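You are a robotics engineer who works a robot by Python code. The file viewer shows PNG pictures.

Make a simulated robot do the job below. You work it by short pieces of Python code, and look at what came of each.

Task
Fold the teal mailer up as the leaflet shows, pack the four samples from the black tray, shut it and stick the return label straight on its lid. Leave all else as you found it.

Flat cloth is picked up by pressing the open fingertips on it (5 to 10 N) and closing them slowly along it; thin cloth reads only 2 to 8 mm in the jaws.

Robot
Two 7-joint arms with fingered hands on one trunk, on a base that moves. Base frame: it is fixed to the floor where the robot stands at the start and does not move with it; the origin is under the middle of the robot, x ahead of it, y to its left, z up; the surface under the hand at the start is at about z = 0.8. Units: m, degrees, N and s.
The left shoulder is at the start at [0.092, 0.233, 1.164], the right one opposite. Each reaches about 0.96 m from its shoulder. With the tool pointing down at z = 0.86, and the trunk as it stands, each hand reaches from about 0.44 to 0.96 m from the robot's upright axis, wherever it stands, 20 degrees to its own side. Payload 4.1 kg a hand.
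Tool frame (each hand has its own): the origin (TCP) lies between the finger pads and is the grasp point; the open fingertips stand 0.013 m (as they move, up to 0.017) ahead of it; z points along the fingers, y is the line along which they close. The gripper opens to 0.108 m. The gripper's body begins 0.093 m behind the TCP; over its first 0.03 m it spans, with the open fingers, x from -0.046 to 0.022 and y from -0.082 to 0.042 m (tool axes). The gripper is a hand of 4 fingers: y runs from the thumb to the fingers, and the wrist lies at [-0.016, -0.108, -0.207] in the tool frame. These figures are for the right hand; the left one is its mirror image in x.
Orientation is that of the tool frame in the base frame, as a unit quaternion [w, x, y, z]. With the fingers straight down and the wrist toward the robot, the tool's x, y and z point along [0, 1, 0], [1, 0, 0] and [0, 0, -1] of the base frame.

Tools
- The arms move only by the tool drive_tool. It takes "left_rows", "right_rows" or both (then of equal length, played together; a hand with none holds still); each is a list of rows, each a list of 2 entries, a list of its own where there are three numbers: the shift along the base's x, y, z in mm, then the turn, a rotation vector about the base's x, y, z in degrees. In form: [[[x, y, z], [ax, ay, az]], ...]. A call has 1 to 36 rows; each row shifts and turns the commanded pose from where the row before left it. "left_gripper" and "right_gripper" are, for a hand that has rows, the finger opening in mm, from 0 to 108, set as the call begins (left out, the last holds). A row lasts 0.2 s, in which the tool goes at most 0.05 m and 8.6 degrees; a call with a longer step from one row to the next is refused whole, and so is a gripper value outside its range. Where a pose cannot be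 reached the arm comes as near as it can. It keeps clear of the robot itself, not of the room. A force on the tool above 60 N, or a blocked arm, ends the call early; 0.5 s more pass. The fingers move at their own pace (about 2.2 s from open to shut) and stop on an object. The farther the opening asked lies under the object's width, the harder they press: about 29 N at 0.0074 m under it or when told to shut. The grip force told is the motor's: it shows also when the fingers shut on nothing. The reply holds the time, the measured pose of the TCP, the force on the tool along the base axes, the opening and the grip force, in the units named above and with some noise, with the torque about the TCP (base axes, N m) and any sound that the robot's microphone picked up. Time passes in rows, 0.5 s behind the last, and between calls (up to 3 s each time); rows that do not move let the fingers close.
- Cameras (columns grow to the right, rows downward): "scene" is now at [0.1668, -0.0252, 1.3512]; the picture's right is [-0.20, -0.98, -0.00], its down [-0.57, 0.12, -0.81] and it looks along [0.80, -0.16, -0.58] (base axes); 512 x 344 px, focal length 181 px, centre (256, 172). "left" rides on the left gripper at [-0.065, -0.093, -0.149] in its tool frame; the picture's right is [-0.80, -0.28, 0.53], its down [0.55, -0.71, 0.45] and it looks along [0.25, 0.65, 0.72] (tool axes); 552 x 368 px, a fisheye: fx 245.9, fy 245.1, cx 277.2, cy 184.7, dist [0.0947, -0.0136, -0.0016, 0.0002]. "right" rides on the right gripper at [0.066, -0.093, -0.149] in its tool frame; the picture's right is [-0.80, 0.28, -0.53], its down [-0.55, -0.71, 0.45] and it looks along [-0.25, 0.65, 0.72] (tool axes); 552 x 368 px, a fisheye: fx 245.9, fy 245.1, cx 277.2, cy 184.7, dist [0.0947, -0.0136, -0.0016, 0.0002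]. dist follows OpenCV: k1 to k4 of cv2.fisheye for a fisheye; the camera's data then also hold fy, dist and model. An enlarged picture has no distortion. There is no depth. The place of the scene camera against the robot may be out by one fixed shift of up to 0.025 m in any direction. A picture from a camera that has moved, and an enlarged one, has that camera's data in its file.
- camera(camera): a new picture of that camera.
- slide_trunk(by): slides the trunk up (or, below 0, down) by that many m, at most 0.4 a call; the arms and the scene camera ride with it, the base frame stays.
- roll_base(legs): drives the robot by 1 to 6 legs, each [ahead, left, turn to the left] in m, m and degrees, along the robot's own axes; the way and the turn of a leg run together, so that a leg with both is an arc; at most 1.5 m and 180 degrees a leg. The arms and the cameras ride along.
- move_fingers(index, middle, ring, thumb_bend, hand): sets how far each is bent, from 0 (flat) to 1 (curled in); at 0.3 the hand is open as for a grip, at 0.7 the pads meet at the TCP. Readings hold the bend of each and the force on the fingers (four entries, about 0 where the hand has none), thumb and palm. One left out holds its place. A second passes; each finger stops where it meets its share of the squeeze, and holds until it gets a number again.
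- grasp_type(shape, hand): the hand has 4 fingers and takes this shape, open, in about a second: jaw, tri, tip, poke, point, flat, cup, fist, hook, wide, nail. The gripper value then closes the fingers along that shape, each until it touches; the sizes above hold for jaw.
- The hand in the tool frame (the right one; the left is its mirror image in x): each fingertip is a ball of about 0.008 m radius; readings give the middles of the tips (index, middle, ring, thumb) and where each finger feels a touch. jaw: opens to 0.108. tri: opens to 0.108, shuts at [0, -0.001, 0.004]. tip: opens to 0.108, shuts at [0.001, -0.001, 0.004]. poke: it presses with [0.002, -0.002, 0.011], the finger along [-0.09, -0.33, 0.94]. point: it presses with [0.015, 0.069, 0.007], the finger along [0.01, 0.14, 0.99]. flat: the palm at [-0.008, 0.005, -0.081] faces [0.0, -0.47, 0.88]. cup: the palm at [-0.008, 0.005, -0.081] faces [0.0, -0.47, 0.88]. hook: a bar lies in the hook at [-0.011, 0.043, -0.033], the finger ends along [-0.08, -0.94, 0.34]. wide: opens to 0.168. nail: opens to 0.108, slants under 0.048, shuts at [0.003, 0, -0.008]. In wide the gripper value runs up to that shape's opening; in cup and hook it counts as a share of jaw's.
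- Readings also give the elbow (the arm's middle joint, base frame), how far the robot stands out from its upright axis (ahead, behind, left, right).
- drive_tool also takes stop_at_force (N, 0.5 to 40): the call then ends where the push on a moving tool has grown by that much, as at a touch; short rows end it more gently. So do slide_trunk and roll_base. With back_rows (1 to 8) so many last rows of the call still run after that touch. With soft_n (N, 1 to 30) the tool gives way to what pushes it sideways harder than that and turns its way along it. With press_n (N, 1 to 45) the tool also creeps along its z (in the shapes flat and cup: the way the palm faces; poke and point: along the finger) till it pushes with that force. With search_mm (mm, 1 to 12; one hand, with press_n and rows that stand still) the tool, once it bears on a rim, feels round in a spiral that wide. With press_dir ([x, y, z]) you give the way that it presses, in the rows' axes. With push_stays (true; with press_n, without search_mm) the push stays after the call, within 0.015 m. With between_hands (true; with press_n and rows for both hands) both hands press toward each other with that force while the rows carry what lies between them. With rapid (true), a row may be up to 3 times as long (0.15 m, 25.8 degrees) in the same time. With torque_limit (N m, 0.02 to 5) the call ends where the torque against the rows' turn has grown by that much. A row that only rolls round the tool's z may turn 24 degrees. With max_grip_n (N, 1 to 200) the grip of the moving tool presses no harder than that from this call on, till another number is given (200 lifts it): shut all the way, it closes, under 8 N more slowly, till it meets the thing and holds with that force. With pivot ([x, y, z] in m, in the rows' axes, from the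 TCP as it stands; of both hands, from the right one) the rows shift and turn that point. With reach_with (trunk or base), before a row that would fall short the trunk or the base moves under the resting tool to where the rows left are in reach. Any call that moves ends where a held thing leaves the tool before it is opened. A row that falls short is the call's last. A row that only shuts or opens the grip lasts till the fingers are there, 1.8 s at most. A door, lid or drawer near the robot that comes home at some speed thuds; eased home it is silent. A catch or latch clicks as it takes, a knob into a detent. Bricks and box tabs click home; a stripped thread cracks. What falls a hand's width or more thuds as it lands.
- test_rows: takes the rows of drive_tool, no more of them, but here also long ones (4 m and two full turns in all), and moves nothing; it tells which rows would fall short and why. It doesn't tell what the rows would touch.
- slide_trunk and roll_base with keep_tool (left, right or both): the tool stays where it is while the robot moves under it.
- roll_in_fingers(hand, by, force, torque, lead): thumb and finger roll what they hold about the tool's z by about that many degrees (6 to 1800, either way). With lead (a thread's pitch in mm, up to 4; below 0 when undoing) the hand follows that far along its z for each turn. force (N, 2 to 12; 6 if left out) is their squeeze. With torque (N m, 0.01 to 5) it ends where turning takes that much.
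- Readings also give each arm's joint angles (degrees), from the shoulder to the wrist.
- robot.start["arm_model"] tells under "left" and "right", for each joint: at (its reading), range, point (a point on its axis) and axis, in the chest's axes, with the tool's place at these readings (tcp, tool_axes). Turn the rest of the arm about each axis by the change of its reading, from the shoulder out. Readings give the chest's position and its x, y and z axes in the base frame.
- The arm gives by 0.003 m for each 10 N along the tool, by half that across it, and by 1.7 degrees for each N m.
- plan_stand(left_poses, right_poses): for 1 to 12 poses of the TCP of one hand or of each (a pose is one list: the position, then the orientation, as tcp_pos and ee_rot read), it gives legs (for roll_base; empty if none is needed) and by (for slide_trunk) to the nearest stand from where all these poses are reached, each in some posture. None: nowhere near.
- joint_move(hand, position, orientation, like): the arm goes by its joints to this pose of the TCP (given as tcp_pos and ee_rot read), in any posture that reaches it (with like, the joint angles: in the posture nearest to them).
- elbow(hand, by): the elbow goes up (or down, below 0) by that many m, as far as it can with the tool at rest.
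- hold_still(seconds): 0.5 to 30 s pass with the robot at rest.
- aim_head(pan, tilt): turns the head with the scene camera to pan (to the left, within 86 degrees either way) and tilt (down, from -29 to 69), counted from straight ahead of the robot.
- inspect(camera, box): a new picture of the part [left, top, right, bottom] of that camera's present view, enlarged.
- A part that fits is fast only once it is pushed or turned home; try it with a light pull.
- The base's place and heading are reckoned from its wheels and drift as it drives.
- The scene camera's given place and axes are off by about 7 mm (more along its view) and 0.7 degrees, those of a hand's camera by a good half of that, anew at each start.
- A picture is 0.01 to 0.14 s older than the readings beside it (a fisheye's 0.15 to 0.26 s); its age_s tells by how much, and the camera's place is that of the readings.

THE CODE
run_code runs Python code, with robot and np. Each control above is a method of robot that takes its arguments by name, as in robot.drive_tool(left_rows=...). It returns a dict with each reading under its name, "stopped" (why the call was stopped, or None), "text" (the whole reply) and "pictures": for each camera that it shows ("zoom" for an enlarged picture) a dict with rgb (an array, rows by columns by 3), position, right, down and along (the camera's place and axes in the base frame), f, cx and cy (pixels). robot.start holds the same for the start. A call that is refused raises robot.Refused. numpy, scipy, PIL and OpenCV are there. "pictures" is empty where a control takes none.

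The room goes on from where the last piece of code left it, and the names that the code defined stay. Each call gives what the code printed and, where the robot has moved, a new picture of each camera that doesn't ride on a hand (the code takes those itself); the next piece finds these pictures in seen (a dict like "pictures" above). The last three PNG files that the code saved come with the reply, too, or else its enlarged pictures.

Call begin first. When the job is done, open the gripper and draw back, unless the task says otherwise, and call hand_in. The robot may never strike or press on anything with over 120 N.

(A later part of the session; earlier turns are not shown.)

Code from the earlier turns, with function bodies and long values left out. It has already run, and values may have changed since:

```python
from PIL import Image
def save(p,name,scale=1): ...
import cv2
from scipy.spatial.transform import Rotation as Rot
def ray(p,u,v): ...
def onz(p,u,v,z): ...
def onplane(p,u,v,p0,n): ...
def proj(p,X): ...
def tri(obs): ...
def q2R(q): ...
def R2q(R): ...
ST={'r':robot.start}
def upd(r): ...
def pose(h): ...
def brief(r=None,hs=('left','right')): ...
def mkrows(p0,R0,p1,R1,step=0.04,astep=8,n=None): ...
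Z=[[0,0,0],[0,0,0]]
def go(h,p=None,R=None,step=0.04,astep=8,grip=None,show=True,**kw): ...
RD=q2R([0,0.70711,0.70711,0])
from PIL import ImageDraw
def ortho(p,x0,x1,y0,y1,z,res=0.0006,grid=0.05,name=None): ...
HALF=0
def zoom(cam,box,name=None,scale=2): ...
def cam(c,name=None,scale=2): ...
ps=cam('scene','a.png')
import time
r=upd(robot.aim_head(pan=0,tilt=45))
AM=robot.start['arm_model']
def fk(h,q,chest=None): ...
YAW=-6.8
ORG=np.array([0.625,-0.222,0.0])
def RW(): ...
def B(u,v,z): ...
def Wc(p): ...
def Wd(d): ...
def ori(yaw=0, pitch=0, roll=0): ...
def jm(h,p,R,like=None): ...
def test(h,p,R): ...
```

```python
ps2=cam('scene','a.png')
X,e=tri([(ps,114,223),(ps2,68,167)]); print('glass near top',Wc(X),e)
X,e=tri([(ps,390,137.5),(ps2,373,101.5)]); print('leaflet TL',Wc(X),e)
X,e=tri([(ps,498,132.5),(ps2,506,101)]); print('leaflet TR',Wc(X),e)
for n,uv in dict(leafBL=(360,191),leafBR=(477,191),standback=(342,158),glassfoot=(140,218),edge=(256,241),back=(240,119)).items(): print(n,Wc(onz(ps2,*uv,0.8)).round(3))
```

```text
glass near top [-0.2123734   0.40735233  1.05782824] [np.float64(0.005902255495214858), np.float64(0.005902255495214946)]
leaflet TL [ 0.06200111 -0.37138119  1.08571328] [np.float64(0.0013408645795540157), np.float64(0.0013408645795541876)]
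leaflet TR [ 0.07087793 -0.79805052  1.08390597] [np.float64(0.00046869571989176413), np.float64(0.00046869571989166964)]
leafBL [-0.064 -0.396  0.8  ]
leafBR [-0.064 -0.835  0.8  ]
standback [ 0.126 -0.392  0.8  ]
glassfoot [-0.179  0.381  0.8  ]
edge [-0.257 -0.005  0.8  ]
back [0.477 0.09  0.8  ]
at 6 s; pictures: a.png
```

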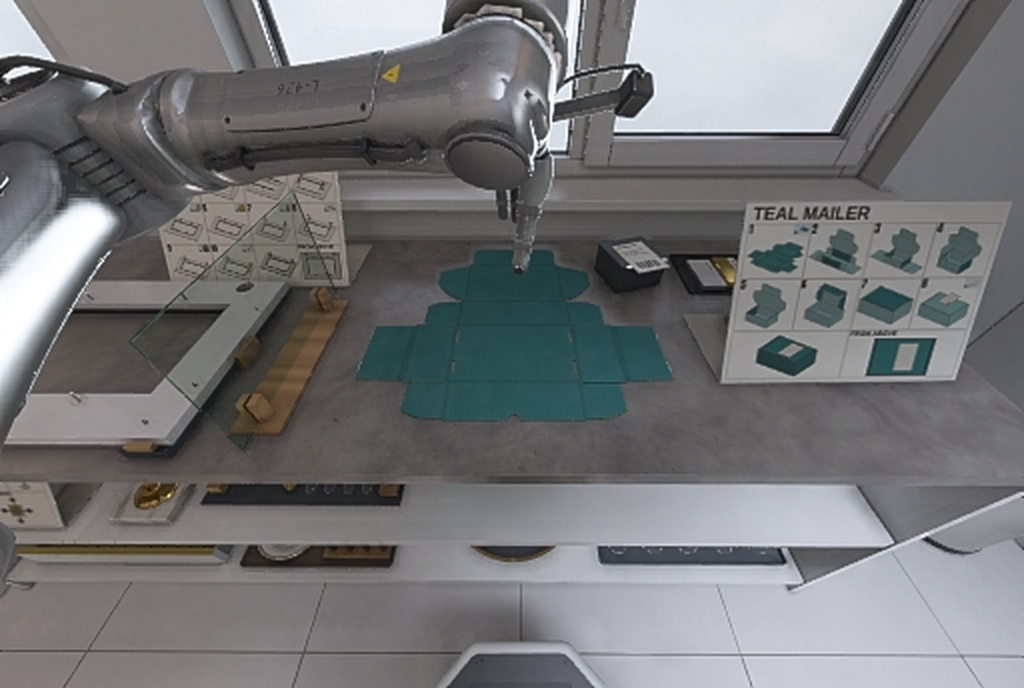

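```python
def joints(h):
    r=ST['r']; p,T,pts,ax=fk(h,r[h+'_joint angles']); print('  ',h,'q',r[h+'_joint angles'],'elbow',Wc(pts[3]).round(3),'wrist',Wc(pts[5]).round(3))
go('left',B(-0.12,0.16,1.1),ori(-60)); joints('left')
go('right',B(-0.15,-0.25,1.16),ori(30))
go('right',B(-0.12,-0.10,1.1),ori(80)); joints('right')
upd(robot.grasp_type(shape='nail',hand='right'))
r=upd(robot.drive_tool(right_rows=[Z]*8,right_gripper=30)); print(r['right_fingertips'],r['right_bend'],r['right_opening'])
```

```text
t 8.7 stopped: None
  left pos [0.5229, -0.0477, 1.102] q [0.001, 0.979, 0.202, 0.0] F [-0.4, -0.5, -0.6] open 0.1075 grip 0.1
   left q [70.3, 73.5, -40.0, 129.8, 99.4, -69.9, 15.4] elbow [-0.339  0.542  1.199] wrist [-0.167  0.265  1.31 ]
t 11.6 stopped: None
  right pos [0.4479, -0.4544, 1.1607] q [0.0, 0.55, 0.835, 0.0] F [-1.0, 0.3, -0.2] open 0.1079 grip 0.0
t 13.6 stopped: None
  right pos [0.4882, -0.3179, 1.1033] q [0.002, 0.182, 0.983, 0.001] F [0.2, -0.1, -0.9] open 0.1079 grip 0.0
   right q [-65.7, 146.2, 74.0, 98.0, -37.7, 48.7, 136.7] elbow [-0.355 -0.473  1.336] wrist [-0.138 -0.22   1.313]
[[0.0011, 0.0231, -0.0081], [-0.0102, -0.0037, -0.0511], [-0.0271, -0.0079, -0.0599], [0.0005, -0.0224, -0.0091]] [0.67, 0.93, 0.95, 0.3] 0.0315
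at 18 s; pictures: scene
```

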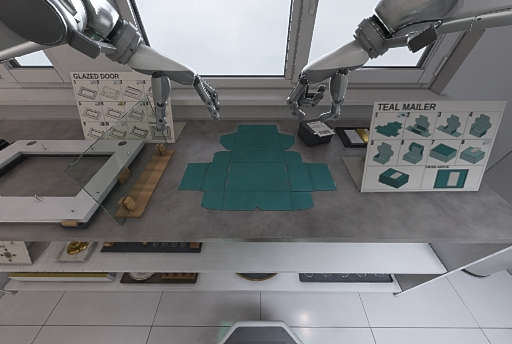

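```python
zoom('scene',[275,60,365,130],'a.png')
zoom('scene',[140,65,230,135],'b.png')
pr=cam('right','c.png')
```

```text
at 18 s; pictures: a.png, b.png, c.png
```

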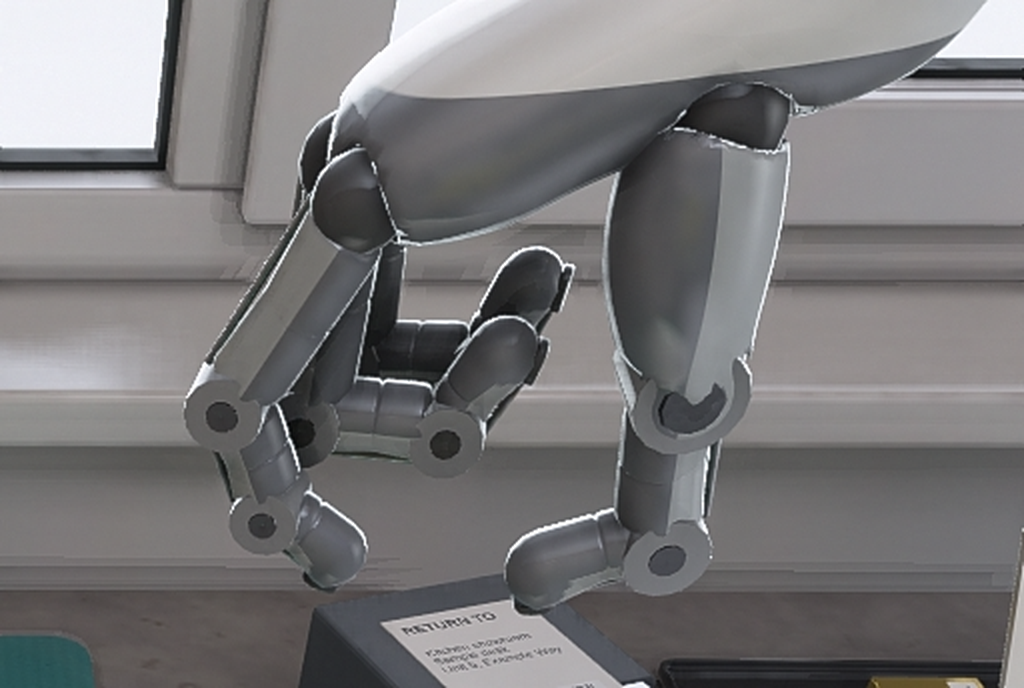

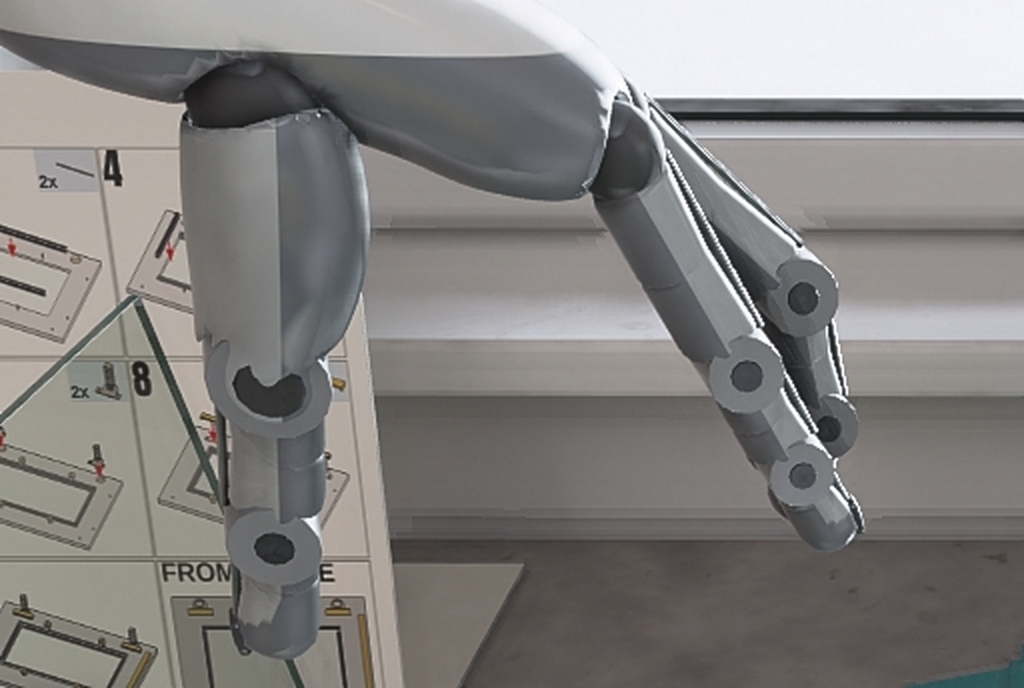

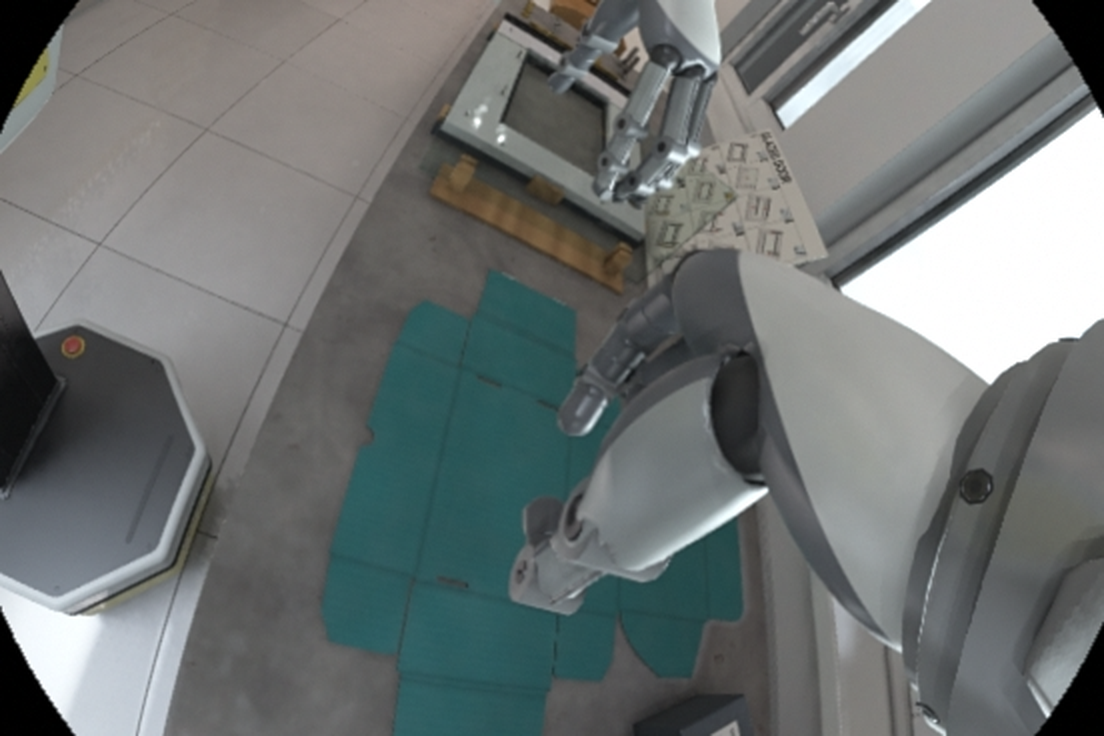

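```python
def orthoW(pics,u0,u1,v0,v1,z,res=0.0006,grid=0.05,name=None,draw=None):
    us=np.arange(u1,u0,-res); vs=np.arange(v1,v0,-res)
    U,V=np.meshgrid(us,vs,indexing='ij')
    P=ORG+RW().apply(np.stack([U,V,np.full_like(U,z)],-1).reshape(-1,3)); P=P.reshape(U.shape+(3,))
    out=np.zeros(U.shape+(3,),np.uint8); best=np.zeros(U.shape)
    for p in pics:
        uv=proj(p,P).astype(np.float32); Hh,Ww=p['rgb'].shape[:2]
        w=np.minimum(np.minimum(uv[...,0],Ww-1-uv[...,0]),np.minimum(uv[...,1],Hh-1-uv[...,1]))
        im=cv2.remap(p['rgb'],uv[...,0]-0.5*HALF,uv[...,1]-0.5*HALF,cv2.INTER_CUBIC)
        m=w>best; out[m]=im[m]; best[m]=w[m]
    I=Image.fromarray(out); D=ImageDraw.Draw(I)
    if grid:
        for x in np.arange(np.ceil(u0/grid)*grid,u1,grid):
            v=(u1-x)/res; D.text((2,v-5),'%.2f'%x,fill=(255,255,0))
            for y in np.arange(np.ceil(v0/grid)*grid,v1,grid):
                u=(v1-y)/res; D.line([(u-3,v),(u+3,v)],fill=(255,255,0)); D.line([(u,v-3),(u,v+3)],fill=(255,255,0))
        for y in np.arange(np.ceil(v0/grid)*grid,v1,grid):
            u=(v1-y)/res; D.text((u-10,2),'%.2f'%y,fill=(255,255,0))
    if draw:
        for poly in draw: D.line([((v1-q[1])/res,(u1-q[0])/res) for q in poly],fill=(255,0,0))
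    if name: I.save(name)
    return I
r=upd(robot.grasp_type(shape='jaw',hand='right'))
boxes=[[172,158,262,218],[252,158,342,218],[205,118,305,175]]
PZ=[zoom('scene',b) for b in boxes]
orthoW(PZ,-0.19,0.43,-0.33,0.32,0.803,name='a.png')
```

```text
at 19 s; pictures: scene, a.png
```

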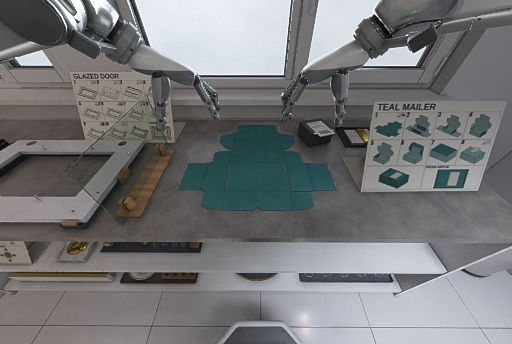

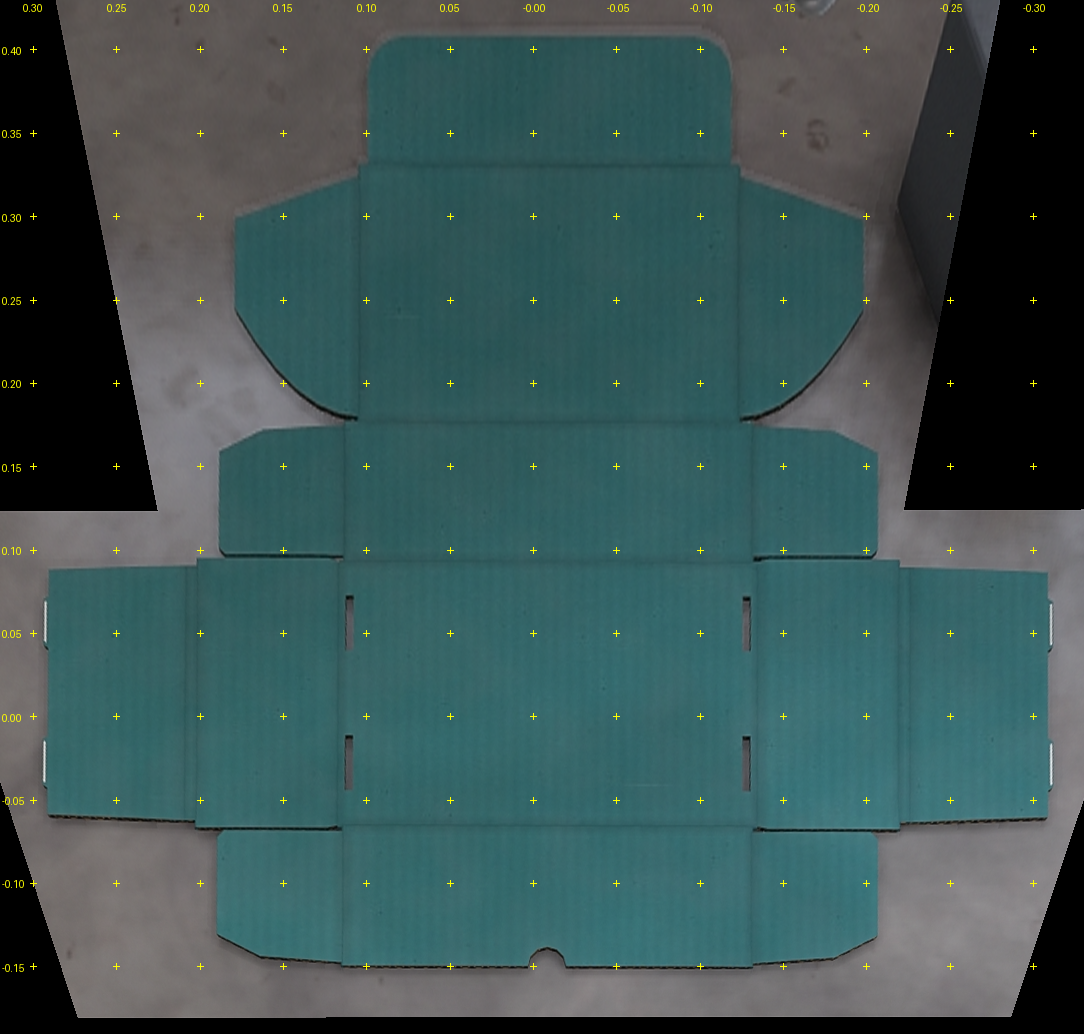

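```python
def tips(h):
    p,R=pose(h); return np.array([Wc(p+R.apply(t)) for t in ST['r'][h+'_fingertips']])
def touch(h,d,f=3,step=0.004,**kw):
    d=RW().apply(d); n=int(np.ceil(np.linalg.norm(d)/step))
    r=upd(robot.drive_tool(**{h+'_rows':[[list(map(float,d/n*1000)),[0,0,0]]]*n},stop_at_force=f,**kw)); brief(r,(h,)); return r
def rel(h,d,**kw):
    p,R=pose(h); return go(h,p+RW().apply(d),**kw)
r=upd(robot.grasp_type(shape='poke',hand='left')); print(r['left_fingertips'],r['left_bend'])
go('left',B(-0.2,0.16,0.85),ori(-45)); joints('left')
r=touch('left',[0,0,-0.06],2,0.003); print(tips('left').round(4)); print(r['text'])
```

```text
[[-0.0022, 0.0043, 0.0049], [0.0092, -0.0038, -0.0478], [0.0268, -0.008, -0.0551], [-0.0066, 0.0006, -0.0432]] [0.68, 0.91, 0.92, 1.0]
t 24.5 stopped: None
  left pos [0.4447, -0.0433, 0.85] q [-0.002, 0.945, 0.326, 0.002] F [-1.0, -0.1, -0.4] open 0.0 grip 0.0
   left q [85.4, 74.6, -120.5, 143.4, 13.2, -37.5, 79.5] elbow [-0.332  0.536  1.22 ] wrist [-0.268  0.245  1.058]
t 27.9 stopped: stopped in row 15 (left hand): the force on the tool changed by as much as was asked; the commanded pose now lies on the row's line, as far along as the tool got
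  left pos [0.4456, -0.043, 0.8111] q [-0.002, 0.945, 0.326, 0.002] F [0.2, -0.5, -0.1] open 0.0 grip 0.0
[[-0.2023  0.1555  0.8079]
 [-0.1957  0.1657  0.862 ]
 [-0.1862  0.1815  0.87  ]
 [-0.206   0.1538  0.8563]]
time: 27.9
left_tcp_pos: [0.4456, -0.043, 0.8111]
left_ee_rot: [-0.002, 0.945, 0.326, 0.002]
left_contact_force: [0.2, -0.5, -0.1]
left_torque: [-0.01, -0.02, -0.03]
left_opening: 0.0
left_gripper_force: 0.0
left_shape: poke
left_bend: [0.71, 0.93, 0.95, 1.0]
left_finger forces: [0.0, 0.1, 0.0, 0.0, 0.0, 0.1]
left_fingertips: [[-0.0028, -0.0014, 0.0032], [0.0093, -0.0041, -0.0508], [0.0273, -0.0086, -0.0587], [-0.0064, -0.0029, -0.0452]]
left_joint angles: [78.1, 72.1, -118.4, 139.6, 7.7, -37.8, 80.7]
left_elbow: [0.3654, 0.3471, 1.1887]
right_tcp_pos: [0.4891, -0.3175, 1.1046]
right_ee_rot: [0.001, 0.182, 0.983, 0.001]
right_contact_force: [-0.5, 0.1, -0.6]
right_torque: [0.03, -0.02, -0.01]
right_opening: 0.1053
right_gripper_force: 0.1
right_shape: jaw
right_bend: [0.31, 0.3, 0.3, 0.3]
right_finger forces: [0.0, 0.0, 0.0, 0.0, 0.0, 0.0]
right_fingertips: [[0.0088, 0.0612, 0.0035], [-0.0105, 0.0621, 0.0039], [-0.0265, 0.0617, 0.0001], [-0.0063, -0.0615, 0.0024]]
right_joint angles: [-65.7, 146.3, 73.9, 98.0, -37.6, 48.7, 136.7]
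right_elbow: [0.2162, -0.6507, 1.3316]
left joints allow a turn about the tool's z of: [320.0, -30.0]
trunk travel left (down, up): [-0.651, 0.289]
robot x, y, heading: [-0.0234, -0.1472, -6.8]
stands out: [0.612, 0.289, 0.617, 0.555]
chest position: [-0.0175, -0.1496, 1.1438]
chest axes: [[0.9931, -0.1176, -0.0037], [0.1176, 0.9931, -0.0003], [0.0037, -0.0001, 1.0]]
head pan, tilt: [0.0, 45.0]
stopped in row 15 (left hand): the force on the tool changed by as much as was asked; the commanded pose now lies on the row's line, as far along as the tool got
at 28 s; pictures: scene
```

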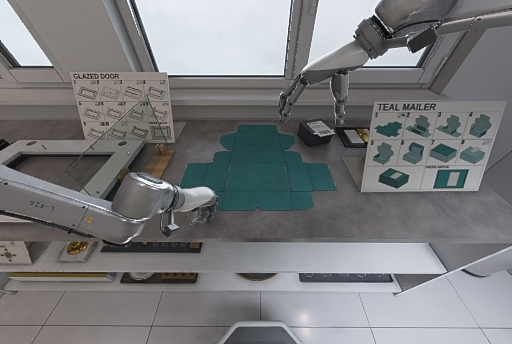

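```python
def _rect(p0,a,b,n=25):
    s=np.linspace(0,1,n); return (np.array(p0)+s[:,None,None]*np.array(a)+s[None,:,None]*np.array(b)).reshape(-1,3)
OBS={'glass':_rect([-0.215,0.405,0.8],[0.45,0,0],[0,0,0.265]),
     'leaflet':_rect([-0.068,-0.38,0.8],[0,-0.45,0],[0.13,0,0.288]),
     'leaflet2':_rect([0.2,0.36,0.8],[0,0.45,0],[0.13,0,0.288])}
def segd(P,a,b):
    d=b-a; t=np.clip((P-a)@d/max(d@d,1e-9),0,1); return np.linalg.norm(P-a-t[:,None]*d,axis=1).min()
def caps(h,q=None):
    q=ST['r'][h+'_joint angles'] if q is None else q
    p,T,pts,ax=fk(h,q); s=1 if h=='right' else -1
    W=lambda x:Wc(x)
    tl=lambda v:W(p+T@np.array([v[0]*s,v[1],v[2]]))
    return [('upper',W(pts[1]),W(pts[3]),0.07),('fore',W(pts[3]),W(pts[4]),0.07),('fore2',W(pts[4]),W(pts[5]),0.06),('wrist',W(pts[5]),tl([-0.016,-0.06,-0.14]),0.06),
            ('cam',tl([0,-0.1,-0.19]),tl([0.066,-0.093,-0.149]),0.025),('hand',tl([-0.012,-0.04,-0.12]),tl([-0.012,0,-0.04]),0.045)]
def clear(h,q=None,show=True):
    o={}
    for n,P in OBS.items():
        d=[(segd(P,a,b)-r,nm) for nm,a,b,r in caps(h,q)]; o[n]=min(d)
    if show: print('   clear',h,{k:(round(float(v[0]),3),v[1]) for k,v in o.items() if v[0]<0.2})
    return min(v[0] for v in o.values())
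clear('left'); clear('right')
rel('left',[0,0,0.1]); clear('left')
r=upd(robot.slide_trunk(by=0.10)); brief(); clear('left'); joints('left'); joints('right')
VIEWS=[]
def addview(c):
    p=cam(c); VIEWS.append((c,p,pose(c) if c!='scene' else None)); return p
addview('right'); save(addview('left'),'a.png',1.5); save(VIEWS[0][1],'b.png',1.5)
```

```text
clear left {'glass': (0.019, 'fore2')}
   clear right {}
t 29.0 stopped: None
  left pos [0.445, -0.0428, 0.912] q [0.0, 0.945, 0.327, 0.001] F [-0.3, -0.4, -0.4] open 0.0 grip 0.0
   clear left {'glass': (0.091, 'fore2')}
t 30.8 stopped: None
  left pos [0.4459, -0.0422, 1.0102] q [-0.001, 0.945, 0.326, 0.001] F [0.9, -0.3, 0.3] open 0.0 grip 0.0
  right pos [0.4893, -0.3186, 1.2042] q [0.001, 0.182, 0.983, 0.001] F [0.3, -0.5, 0.6] open 0.1053 grip 0.2
   clear left {'glass': (0.153, 'wrist')}
   left q [114.4, 73.0, -144.7, 144.2, 7.3, -27.0, 95.5] elbow [-0.34   0.499  1.43 ] wrist [-0.267  0.245  1.218]
   right q [-65.6, 146.4, 73.8, 98.0, -37.5, 48.6, 136.6] elbow [-0.354 -0.474  1.435] wrist [-0.138 -0.22   1.411]
at 31 s; pictures: scene, a.png, b.png
```

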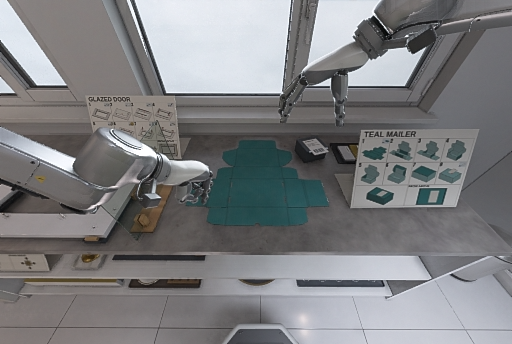

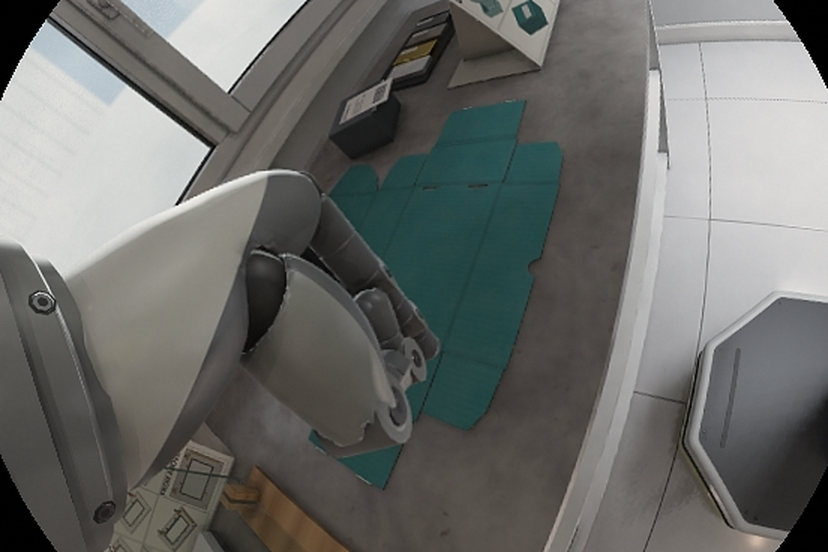

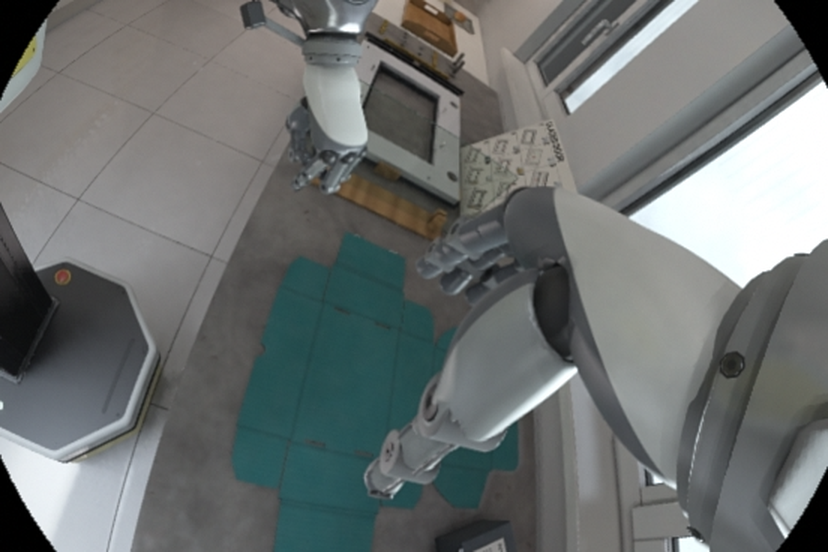

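```python
upd(robot.grasp_type(shape='fist',hand='left')); upd(robot.grasp_type(shape='fist',hand='right'))
go('right',B(-0.12,-0.22,1.12),ori(30)); clear('right'); joints('right'); addview('right')
go('left',B(-0.05,0.18,1.05),ori(-10)); clear('left'); joints('left'); addview('left')
go('right',B(-0.02,-0.20,1.02),ori(10)); clear('right'); addview('right')
go('left',B(-0.10,0.15,0.97),ori(-10,20)); clear('left'); addview('left')
go('right',B(-0.10,-0.17,0.97),ori(10,20)); clear('right'); addview('right')
addview('scene')
for i,n in zip([-2,-3],'ab'): save(VIEWS[i][1],n+'.png',1.5)
```

```text
t 35.6 stopped: None
  right pos [0.4805, -0.4229, 1.1227] q [-0.002, 0.536, 0.844, 0.0] F [0.0, -0.5, 0.3] open 0.0 grip 0.1
   clear right {}
   right q [-35.3, 146.1, 23.8, 115.0, -45.1, 15.5, 173.9] elbow [-0.425 -0.461  1.513] wrist [-0.205 -0.287  1.332]
t 37.3 stopped: None
  left pos [0.5961, -0.0374, 1.0493] q [0.0, 0.802, 0.598, -0.003] F [0.2, 0.0, -0.4] open 0.0 grip 0.1
   clear left {'glass': (0.17, 'hand')}
   left q [110.8, 67.8, -125.0, 130.6, 43.1, -44.6, 99.0] elbow [-0.309  0.472  1.426] wrist [-0.157  0.215  1.259]
t 38.0 stopped: None
  right pos [0.4821, -0.4235, 1.1227] q [-0.002, 0.535, 0.845, -0.001] F [-0.5, 0.7, 0.5] open 0.0 grip 0.1
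   clear right {}
t 39.2 stopped: None
  left pos [0.5443, -0.0618, 0.9716] q [0.137, 0.791, 0.587, 0.106] F [0.6, 0.6, -0.5] open 0.0 grip 0.0
   clear left {'glass': (0.088, 'fore2')}
t 39.8 stopped: None
  right pos [0.4846, -0.4244, 1.118] q [-0.001, 0.539, 0.842, 0.005] F [-0.3, 0.1, 0.1] open 0.0 grip 0.1
   clear right {'leaflet': (0.199, 'hand')}
at 40 s; pictures: scene, a.png, b.png
```

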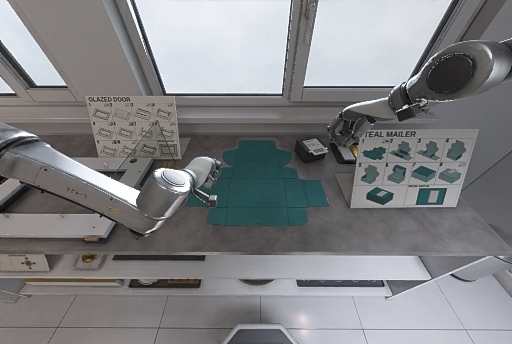

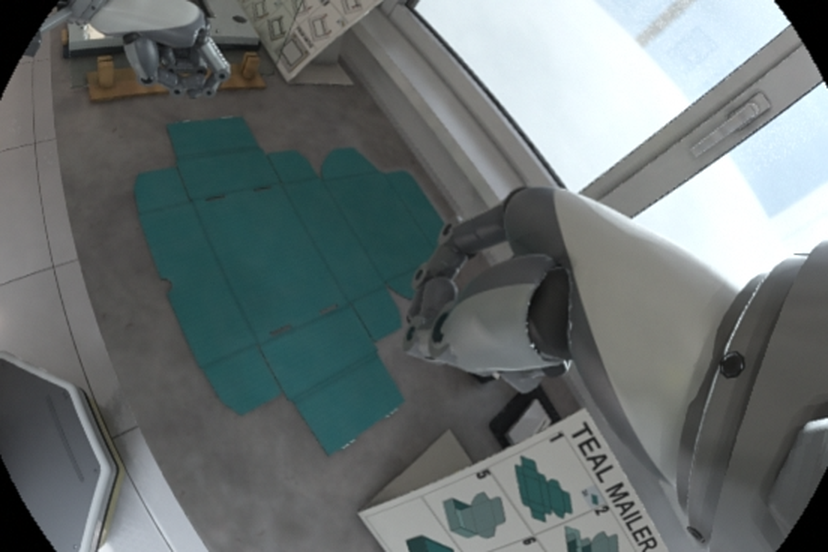

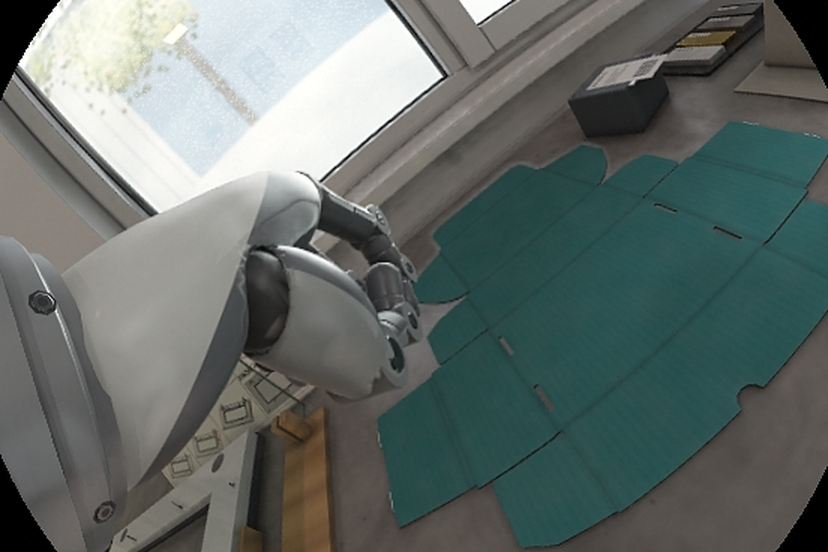

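```python
print(ST['r']['text'][-700:])
from scipy.optimize import least_squares
def ik(h,p,R,q0,w=0.02,qpref=None):
    lo,hi=np.array(AM[h]['range']).T; Rm=R.as_matrix(); q0=np.clip(q0,lo+1,hi-1)
    qp=q0 if qpref is None else np.array(qpref)
    def f(q):
        t,T,_,_=fk(h,q)
        return np.r_[(t-p)*1000,Rot.from_matrix(T@Rm.T).as_rotvec(degrees=True)*3,w*(q-qp)]
    s=least_squares(f,q0,bounds=(lo,hi),max_nfev=60); e=f(s.x)
    return s.x,np.linalg.norm(e[:6])
def margin(h,q):
    lo,hi=np.array(AM[h]['range']).T; return np.minimum(q-lo,hi-q)
def sols(h,p,R,n=30,seed=0):
    rg=np.random.default_rng(seed); lo,hi=np.array(AM[h]['range']).T; out=[]
    for i in range(n):
        q,e=ik(h,p,R,rg.uniform(lo,hi),0.005)
        if e<2: out.append(q)
    out.sort(key=lambda q:-margin(h,q).min())
    for q in out[:10]:
        _,_,pts,_=fk(h,q); print(q.round(0),'margin',margin(h,q).min().round(0),'elbow',Wc(pts[3]).round(2),'clr',round(clear(h,q,False),3))
    return out
t0=time.time()
S=sols('right',B(-0.05,-0.18,1.05),ori(10)); print(time.time()-t0)
```

```text
9], [-0.011, -0.0075, -0.0615], [-0.0265, -0.0108, -0.0679], [0.009, 0.021, -0.0259]]
right_joint angles: [-36.1, 146.6, 23.4, 115.1, -45.0, 13.7, 173.8]
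right_elbow: [0.1493, -0.63, 1.5124]
right hand out of reach, approached as far as the arm can: row 1 (row 1: joint 2, 7 at its end (1 is at the shoulder); short by 0.029 m and 5.0 degrees)
right joints allow a turn about the tool's z of: [0.0, -70.0]
trunk travel left (down, up): [-0.751, 0.189]
robot x, y, heading: [-0.0234, -0.1472, -6.8]
stands out: [0.598, 0.289, 0.571, 0.539]
chest position: [-0.0182, -0.1497, 1.2441]
chest axes: [[0.9931, -0.1176, -0.0035], [0.1176, 0.9931, 0.0001], [0.0035, -0.0005, 1.0]]
head pan, tilt: [0.0, 45.0]
[ 106.   66. -108.  111. -110.   46. -111.] margin 33.0 elbow [-0.29 -0.47  1.42] clr 0.169
[  67.   64.  -55.  111. -118.   74. -127.] margin 33.0 elbow [-0.3  -0.52  1.25] clr 0.169
[  59.   60.  -43.  112. -122.   81. -132.] margin 32.0 elbow [-0.3  -0.51  1.2 ] clr 0.169
[ 123.   58. -131.  110. -108.   32. -102.] margin 16.0 elbow [-0.29 -0.41  1.49] clr 0.169
[  44.   42.  -16.  113. -135.   99. -148.] margin 16.0 elbow [-0.3  -0.46  1.08] clr 0.169
[ 48.  51. -41. 129.  45. -93.  60.] margin 15.0 elbow [-0.3  -0.49  1.12] clr 0.169
[  43.   42.  -32.  128.   40. -101.   52.] margin 14.0 elbow [-0.31 -0.45  1.06] clr 0.169
[ 66.  65. -67. 131.  49. -75.  74.] margin 13.0 elbow [-0.3  -0.52  1.24] clr 0.169
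[ 67.  66. -68. 131.  49. -74.  75.] margin 13.0 elbow [-0.3  -0.52  1.24] clr 0.169
[  42.   39.  -29.  128.   38. -104.   49.] margin 11.0 elbow [-0.31 -0.44  1.05] clr 0.169
3.226099967956543
at 40 s; pictures: none, as the robot has not moved
```

```python
VIEWS0=VIEWS; ORG0=ORG.copy()
go('left',B(-0.08,0.18,1.12),ori(-10)); clear('left')
r=upd(robot.roll_base(legs=[[-0.25,0,0]])); print(r['robot x, y, heading']); brief()
jm('right',B(-0.30,-0.18,1.2),ori(10),like=[106,66,-120,130,43,-45,99])
```

```text
t 41.1 stopped: None
  left pos [0.5659, -0.0339, 1.1208] q [0.002, 0.802, 0.597, -0.003] F [-0.2, 0.1, 0.0] open 0.0 grip 0.3
   clear left {'glass': (0.188, 'hand')}
[-0.272, -0.1227, -6.8]
t 43.5 stopped: None
  left pos [0.3201, -0.0049, 1.1195] q [0.001, 0.802, 0.597, -0.002] F [0.1, 0.0, 0.1] open 0.0 grip 0.1
  right pos [0.234, -0.3948, 1.1178] q [-0.001, 0.539, 0.842, 0.005] F [0.9, -0.8, 0.5] open 0.0 grip 0.1
t 48.5 stopped: None
  right pos [0.3065, -0.3654, 1.1997] q [0.001, 0.688, 0.726, -0.001] F [0.5, 0.3, -0.3] open 0.0 grip 0.0
  joints [102.8, 74.2, -85.4, 129.1, 74.1, -66.9, 73.7] elbow W [-0.581 -0.511  1.412]
at 48 s; pictures: scene
```

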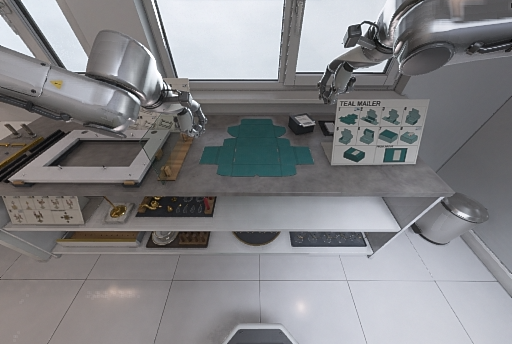

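```python
r=upd(robot.roll_base(legs=[[0.15,-0.04,0]])); print(r['robot x, y, heading']); 
VIEWS=[]
def both(pl,Rl,pr_,Rr,step=0.04,astep=8,show=True,**kw):
    p0,R0=pose('left'); p1,R1=pose('right')
    pl=p0 if pl is None else pl; Rl=R0 if Rl is None else Rl; pr_=p1 if pr_ is None else pr_; Rr=R1 if Rr is None else Rr
    n=max(len(mkrows(p0,R0,pl,Rl,step,astep)),len(mkrows(p1,R1,pr_,Rr,step,astep)))
    a=mkrows(p0,R0,pl,Rl,n=n); b=mkrows(p1,R1,pr_,Rr,n=n)
    while a:
        r=upd(robot.drive_tool(left_rows=a[:36],right_rows=b[:36],**kw)); a=a[36:]; b=b[36:]
        if r['stopped']: break
    if show: brief(r)
    warn(r); return r
def warn(r):
    for l in r['text'].split('\n'):
        if ':' not in l[:32] or l.startswith(('sound','heard')) or 'reach' in l or 'click' in l or 'sound' in l:
            if 'allow a turn' not in l and not l.startswith('stopped'): print('  !!',l)
def upd(r):
    if 'left_tcp_pos' in r: ST['r']=r; warn0(r)
    return r
warn0=warn
def warn(r): pass
for (u,v,z,yw,pt) in [(-0.12,0.2,1.12,10,0),(-0.05,0.15,1.0,10,0),(-0.12,0.15,0.98,10,20),(-0.05,0.12,1.1,50,0),(0.02,0.15,1.05,-10,10)]:
    both(B(u,v,z),ori(-yw,pt),B(u,-v-0.02,z),ori(yw,pt),show=False); clear('left'); clear('right')
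    upd(robot.hold_still(seconds=0.5)); addview('left'); addview('right')
joints('left'); joints('right')
both(B(-0.25,0.2,1.15),ori(-10),B(-0.25,-0.25,1.15),ori(10))
addview('scene')
```

```text
[-0.1306, -0.1784, -7.2]
   clear left {'glass': (0.169, 'hand')}
   clear right {}
   clear left {'glass': (0.175, 'fore2')}
   clear right {'leaflet': (0.172, 'hand')}
   clear left {'glass': (0.13, 'fore2')}
   clear right {}
   clear left {'glass': (0.178, 'fore')}
   clear right {}
   clear left {'glass': (0.107, 'fore')}
   clear right {'leaflet': (0.163, 'hand')}
   left q [72.7, 52.7, -73.9, 101.7, 37.6, -73.0, 84.0] elbow [-0.343  0.407  1.231] wrist [-0.127  0.143  1.236]
   right q [99.9, 46.3, -110.3, 100.5, 47.0, -58.9, 107.0] elbow [-0.316 -0.413  1.364] wrist [-0.128 -0.157  1.237]
  !! left hand out of reach, approached as far as the arm can: row 8 (row 8: joint 4, 6 at its end (1 is at the shoulder); short by 0.013 m and 1.0 degrees)
  !! right hand out of reach, approached as far as the arm can: row 8 (row 8: joint 3, 4 at its end (1 is at the shoulder); short by 0.018 m and 1.0 degrees)
t 66.1 stopped: None
  left pos [0.4141, 0.0005, 1.1452] q [0.002, 0.8, 0.6, 0.004] F [0.2, -0.4, -0.6] open 0.0 grip 0.0
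  right pos [0.3645, -0.4387, 1.1442] q [0.002, 0.695, 0.719, 0.003] F [0.6, 0.5, 0.2] open 0.0 grip 0.1
at 66 s; pictures: scene
```

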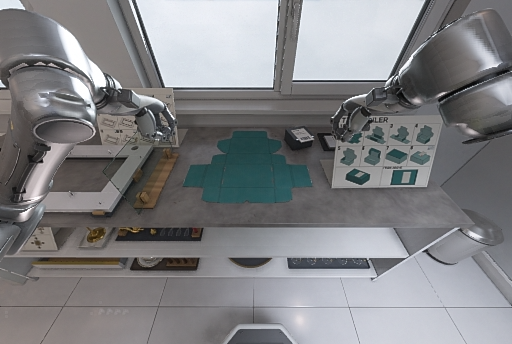

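```python
for b in [[180,155,260,208],[245,155,325,208],[210,122,290,175]]: VIEWS.append(('scene',zoom('scene',b),None))
res=0.0006; U0,U1,V0,V1=-0.23,0.47,-0.37,0.36
def teal(im):
    a=np.asarray(im).astype(np.float32)+4; return ((a[...,1]-a[...,0])/(a[...,1]+a[...,0])).astype(np.float32)
TPL=teal(orthoW(PZ,U0,U1,V0,V1,0.802,res,grid=None))
fp=[(49,570),(49,815),(217,935),(219,452),(235,218),(235,310),(864,220),(864,310),(878,452),(1048,573),(1047,818),(877,936),(547,952),(349,610),(349,640),(349,750),(349,778),(747,610),(747,640),(747,750),(747,778),(217,830),(877,832),(219,556),(877,558),(360,175),(740,175),(380,45),(720,45),(330,420),(770,420)]
FP=np.array([(0.43-r_*res,0.32-c*res) for c,r_ in fp])
def match(p):
    O=orthoW([p],U0,U1,V0,V1,0.802,res,grid=None); T=teal(O); valid=np.asarray(O).sum(-1)>0
    # global shift first
    rr=cv2.matchTemplate(np.clip(T,0,0.25),np.clip(TPL[60:-60,60:-60],0,0.25),cv2.TM_CCOEFF_NORMED); _,_,_,loc=cv2.minMaxLoc(rr); dx,dy=loc[0]-60,loc[1]-60
    out=[]
    for k,(u,v) in enumerate(FP):
        r0=int(round((U1-u)/res)); c0=int(round((V1-v)/res)); h=24; s=16
        t=TPL[r0-h:r0+h+1,c0-h:c0+h+1]; a0,b0=r0+dy-h-s,c0+dx-h-s
        if a0<0 or b0<0: continue
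        w=T[a0:a0+2*(h+s)+1,b0:b0+2*(h+s)+1]
        if w.shape!=(2*(h+s)+1,)*2 or not valid[a0:a0+2*(h+s)+1,b0:b0+2*(h+s)+1].all(): continue
        m=cv2.matchTemplate(w,cv2.GaussianBlur(t,(0,0),1.5),cv2.TM_CCOEFF_NORMED); _,mx,_,l=cv2.minMaxLoc(m)
        if mx<0.88 or min(l)==0 or max(l)==2*s: continue
        sx=0.5*(m[l[1],l[0]-1]-m[l[1],l[0]+1])/(m[l[1],l[0]-1]-2*mx+m[l[1],l[0]+1]); sy=0.5*(m[l[1]-1,l[0]]-m[l[1]+1,l[0]])/(m[l[1]-1,l[0]]-2*mx+m[l[1]+1,l[0]])
        uu=U1-(a0+h+l[1]+sy)*res; vv=V1-(b0+h+l[0]+sx)*res
        out.append((np.array([U1-r0*res,V1-c0*res]),proj(p,B(uu,vv,0.802))))
    return out
OBSV=[(0,c,p,match(p)) for c,p,_ in VIEWS0]+[(0,'scene',p,match(p)) for p in PZ]+[(1,c,p,match(p)) for c,p,_ in VIEWS]
print([(g,c,len(m)) for g,c,p,m in OBSV])
def corr(p,e):
    M=np.array([p['right'],p['down'],p['along']]).T; M2=M@Rot.from_rotvec(e[:3]).as_matrix()
    q=dict(p); q['position']=np.array(p['position'])+M@e[3:6]; q['right'],q['down'],q['along']=M2.T; return q
ci={'left':0,'right':1,'scene':2}
def tpl2w(x,g,P):
    P=np.array(P)-[0.0139,-0.0088]; su,sv,k1,k2,sh=x[24:29]
    P=np.stack([P[:,0]*(1+su+k1*P[:,0]),P[:,1]*(1+sv+k2*P[:,0])+sh*P[:,0]],1)
    a,b,t=x[18+3*g:21+3*g]; c,s=np.cos(t),np.sin(t)
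    return np.stack([a+c*P[:,0]-s*P[:,1],b+s*P[:,0]+c*P[:,1],np.full(len(P),0.802)],1)
def fun(x,det=False):
    o=[]
    for g,c,p,m in OBSV:
        if len(m)<3: continue
        q=corr(p,x[6*ci[c]:6*ci[c]+6]); Pw=tpl2w(x,g,[a for a,b in m])
        e=np.array([Wc(onz(q,*b,0.802))[:2] for a,b in m])-Pw[:,:2]
        if det: print(g,c,len(m),(e.mean(0)*1000).round(1),(e.std(0)*1000).round(1))
        o.append(e.ravel()*1000)
    o.append(np.r_[x[0:3]/0.007,x[3:6]/0.004,x[6:9]/0.007,x[9:12]/0.004,x[12:15]/0.012,x[15:18]/0.015]*1.5)
    return np.concatenate(o)
s=least_squares(fun,np.zeros(29),loss='soft_l1',x_scale=0.01); X=s.x; fun(X,True); print(X.round(4))
```

```text
[(0, 'right', 7), (0, 'left', 14), (0, 'right', 3), (0, 'left', 29), (0, 'right', 7), (0, 'left', 26), (0, 'right', 4), (0, 'scene', 18), (0, 'scene', 8), (0, 'scene', 8), (0, 'scene', 16), (1, 'left', 30), (1, 'right', 11), (1, 'left', 23), (1, 'right', 9), (1, 'left', 27), (1, 'right', 8), (1, 'left', 24), (1, 'right', 8), (1, 'left', 16), (1, 'right', 5), (1, 'scene', 22), (1, 'scene', 9), (1, 'scene', 9), (1, 'scene', 14)]
0 right 7 [ 0.5 -0.9] [0.5 0.7]
0 left 14 [ 0.1 -0.3] [0.8 0.9]
0 right 3 [ 4.5 -9.1] [0.2 0.4]
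0 left 29 [-0.  1.] [0.8 0.5]
0 right 7 [-0.5  0.7] [0.5 0.7]
0 left 26 [-1.3 -0.8] [1.  0.8]
0 right 4 [-0.2  0.7] [0.6 0.5]
0 scene 18 [1.4 1.2] [1.2 1.7]
0 scene 8 [ 0.  -0.1] [0.1 0. ]
0 scene 8 [ 0.1 -0.5] [0.1 0.3]
0 scene 16 [ 0.2 -0.6] [0.2 0.4]
1 left 30 [ 0.8 -0.4] [0.5 0.5]
1 right 11 [ 0.8 -0.2] [0.5 0.3]
1 left 23 [-0.9 -0.7] [0.7 0.5]
1 right 9 [-0.2 -0.3] [0.6 0.4]
1 left 27 [2.2 0. ] [0.9 0.5]
1 right 8 [-0.9  0.4] [0.8 0.5]
1 left 24 [-0.2  0.8] [0.4 0.7]
1 right 8 [-1.2  0.3] [0.6 0.6]
1 left 16 [-0.6  0.8] [0.7 0.3]
1 right 5 [ 0.9 -0.9] [0.3 0.1]
1 scene 22 [0.8 1.3] [1.7 1.7]
1 scene 9 [-1.1 -0.2] [0.1 0.1]
1 scene 9 [-1.1 -0.4] [0.3 0.3]
1 scene 14 [-1.  -0.7] [0.3 0.4]
[-0.0066  0.0053  0.0062  0.0006  0.0002  0.0045  0.005   0.0008  0.0003
  0.0005 -0.0026 -0.0031  0.0064  0.0066  0.0045 -0.0209  0.0186  0.0178
 -0.0052  0.008  -0.0065 -0.0038  0.0073 -0.0068 -0.0375 -0.0437  0.0105
  0.0051  0.0003]
at 66 s; pictures: 093_zoom.png, 094_zoom.png, 095_zoom.png
```

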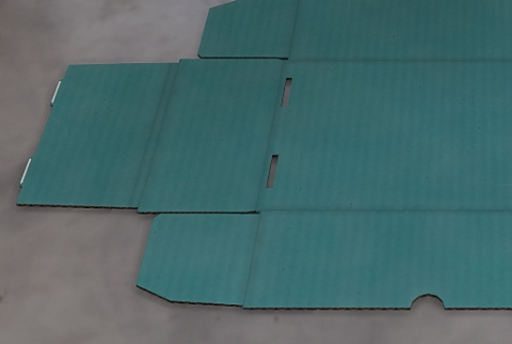

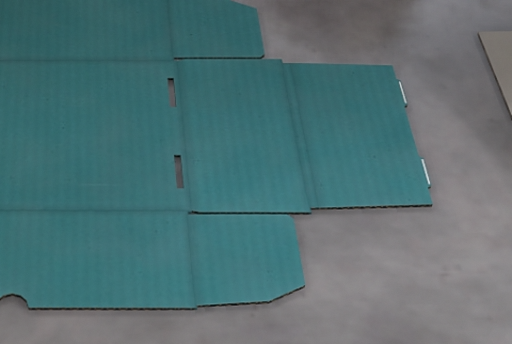

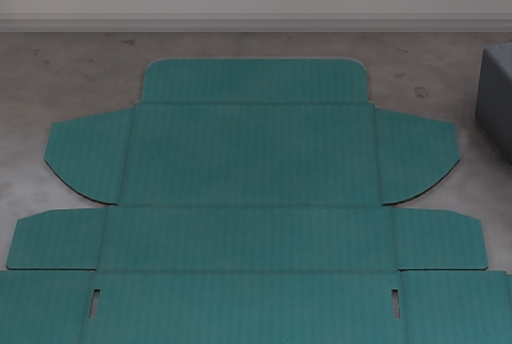

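```python
HALF=1
TPL=teal(orthoW(PZ,U0,U1,V0,V1,0.802,res,grid=None))
OBSV=[(0,c,p,match(p)) for c,p,_ in VIEWS0]+[(0,'scene',p,match(p)) for p in PZ]+[(1,c,p,match(p)) for c,p,_ in VIEWS]
OBSV=[o for o in OBSV if len(o[3])>3]
s=least_squares(fun,X,loss='soft_l1',x_scale=0.01); X=s.x; print(X.round(4), np.std(fun(X)))
CAL={c:X[6*ci[c]:6*ci[c]+6].copy() for c in ci}
def zoom(c,box,name=None,scale=2):
    p=corr(robot.inspect(camera=c,box=[float(b) for b in box])['pictures']['zoom'],CAL[c])
    if name: save(p,name,scale)
    return p
def cam(c,name=None,scale=2):
    p=corr(robot.camera(camera=c)['pictures'][c],CAL[c])
    if name: save(p,name,scale)
    return p
# shift W so that it is centred on the blank
OLD=(ORG.copy(),YAW)
ORG=B(X[21],X[22],0); YAW=YAW+np.degrees(X[23]); print(ORG,YAW)
PZ1=[corr(p,CAL['scene']) for c,p,_ in VIEWS[-3:]]
orthoW(PZ1,-0.18,0.40,-0.30,0.30,0.802,res=0.0005,name='a.png')
```

```text
[-0.0049  0.0035  0.0065  0.001   0.0007  0.0057  0.0059 -0.002  -0.0011
  0.0002 -0.0038 -0.0017  0.0095  0.0039  0.005  -0.0203  0.0209  0.0218
 -0.0055  0.0092 -0.0076 -0.0037  0.0084 -0.0081 -0.0391 -0.0482  0.0069
  0.0084  0.0022] 1.1104332802186243
[ 0.6223606  -0.21319147  0.        ] -7.263548255281597
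at 66 s; pictures: a.png
```

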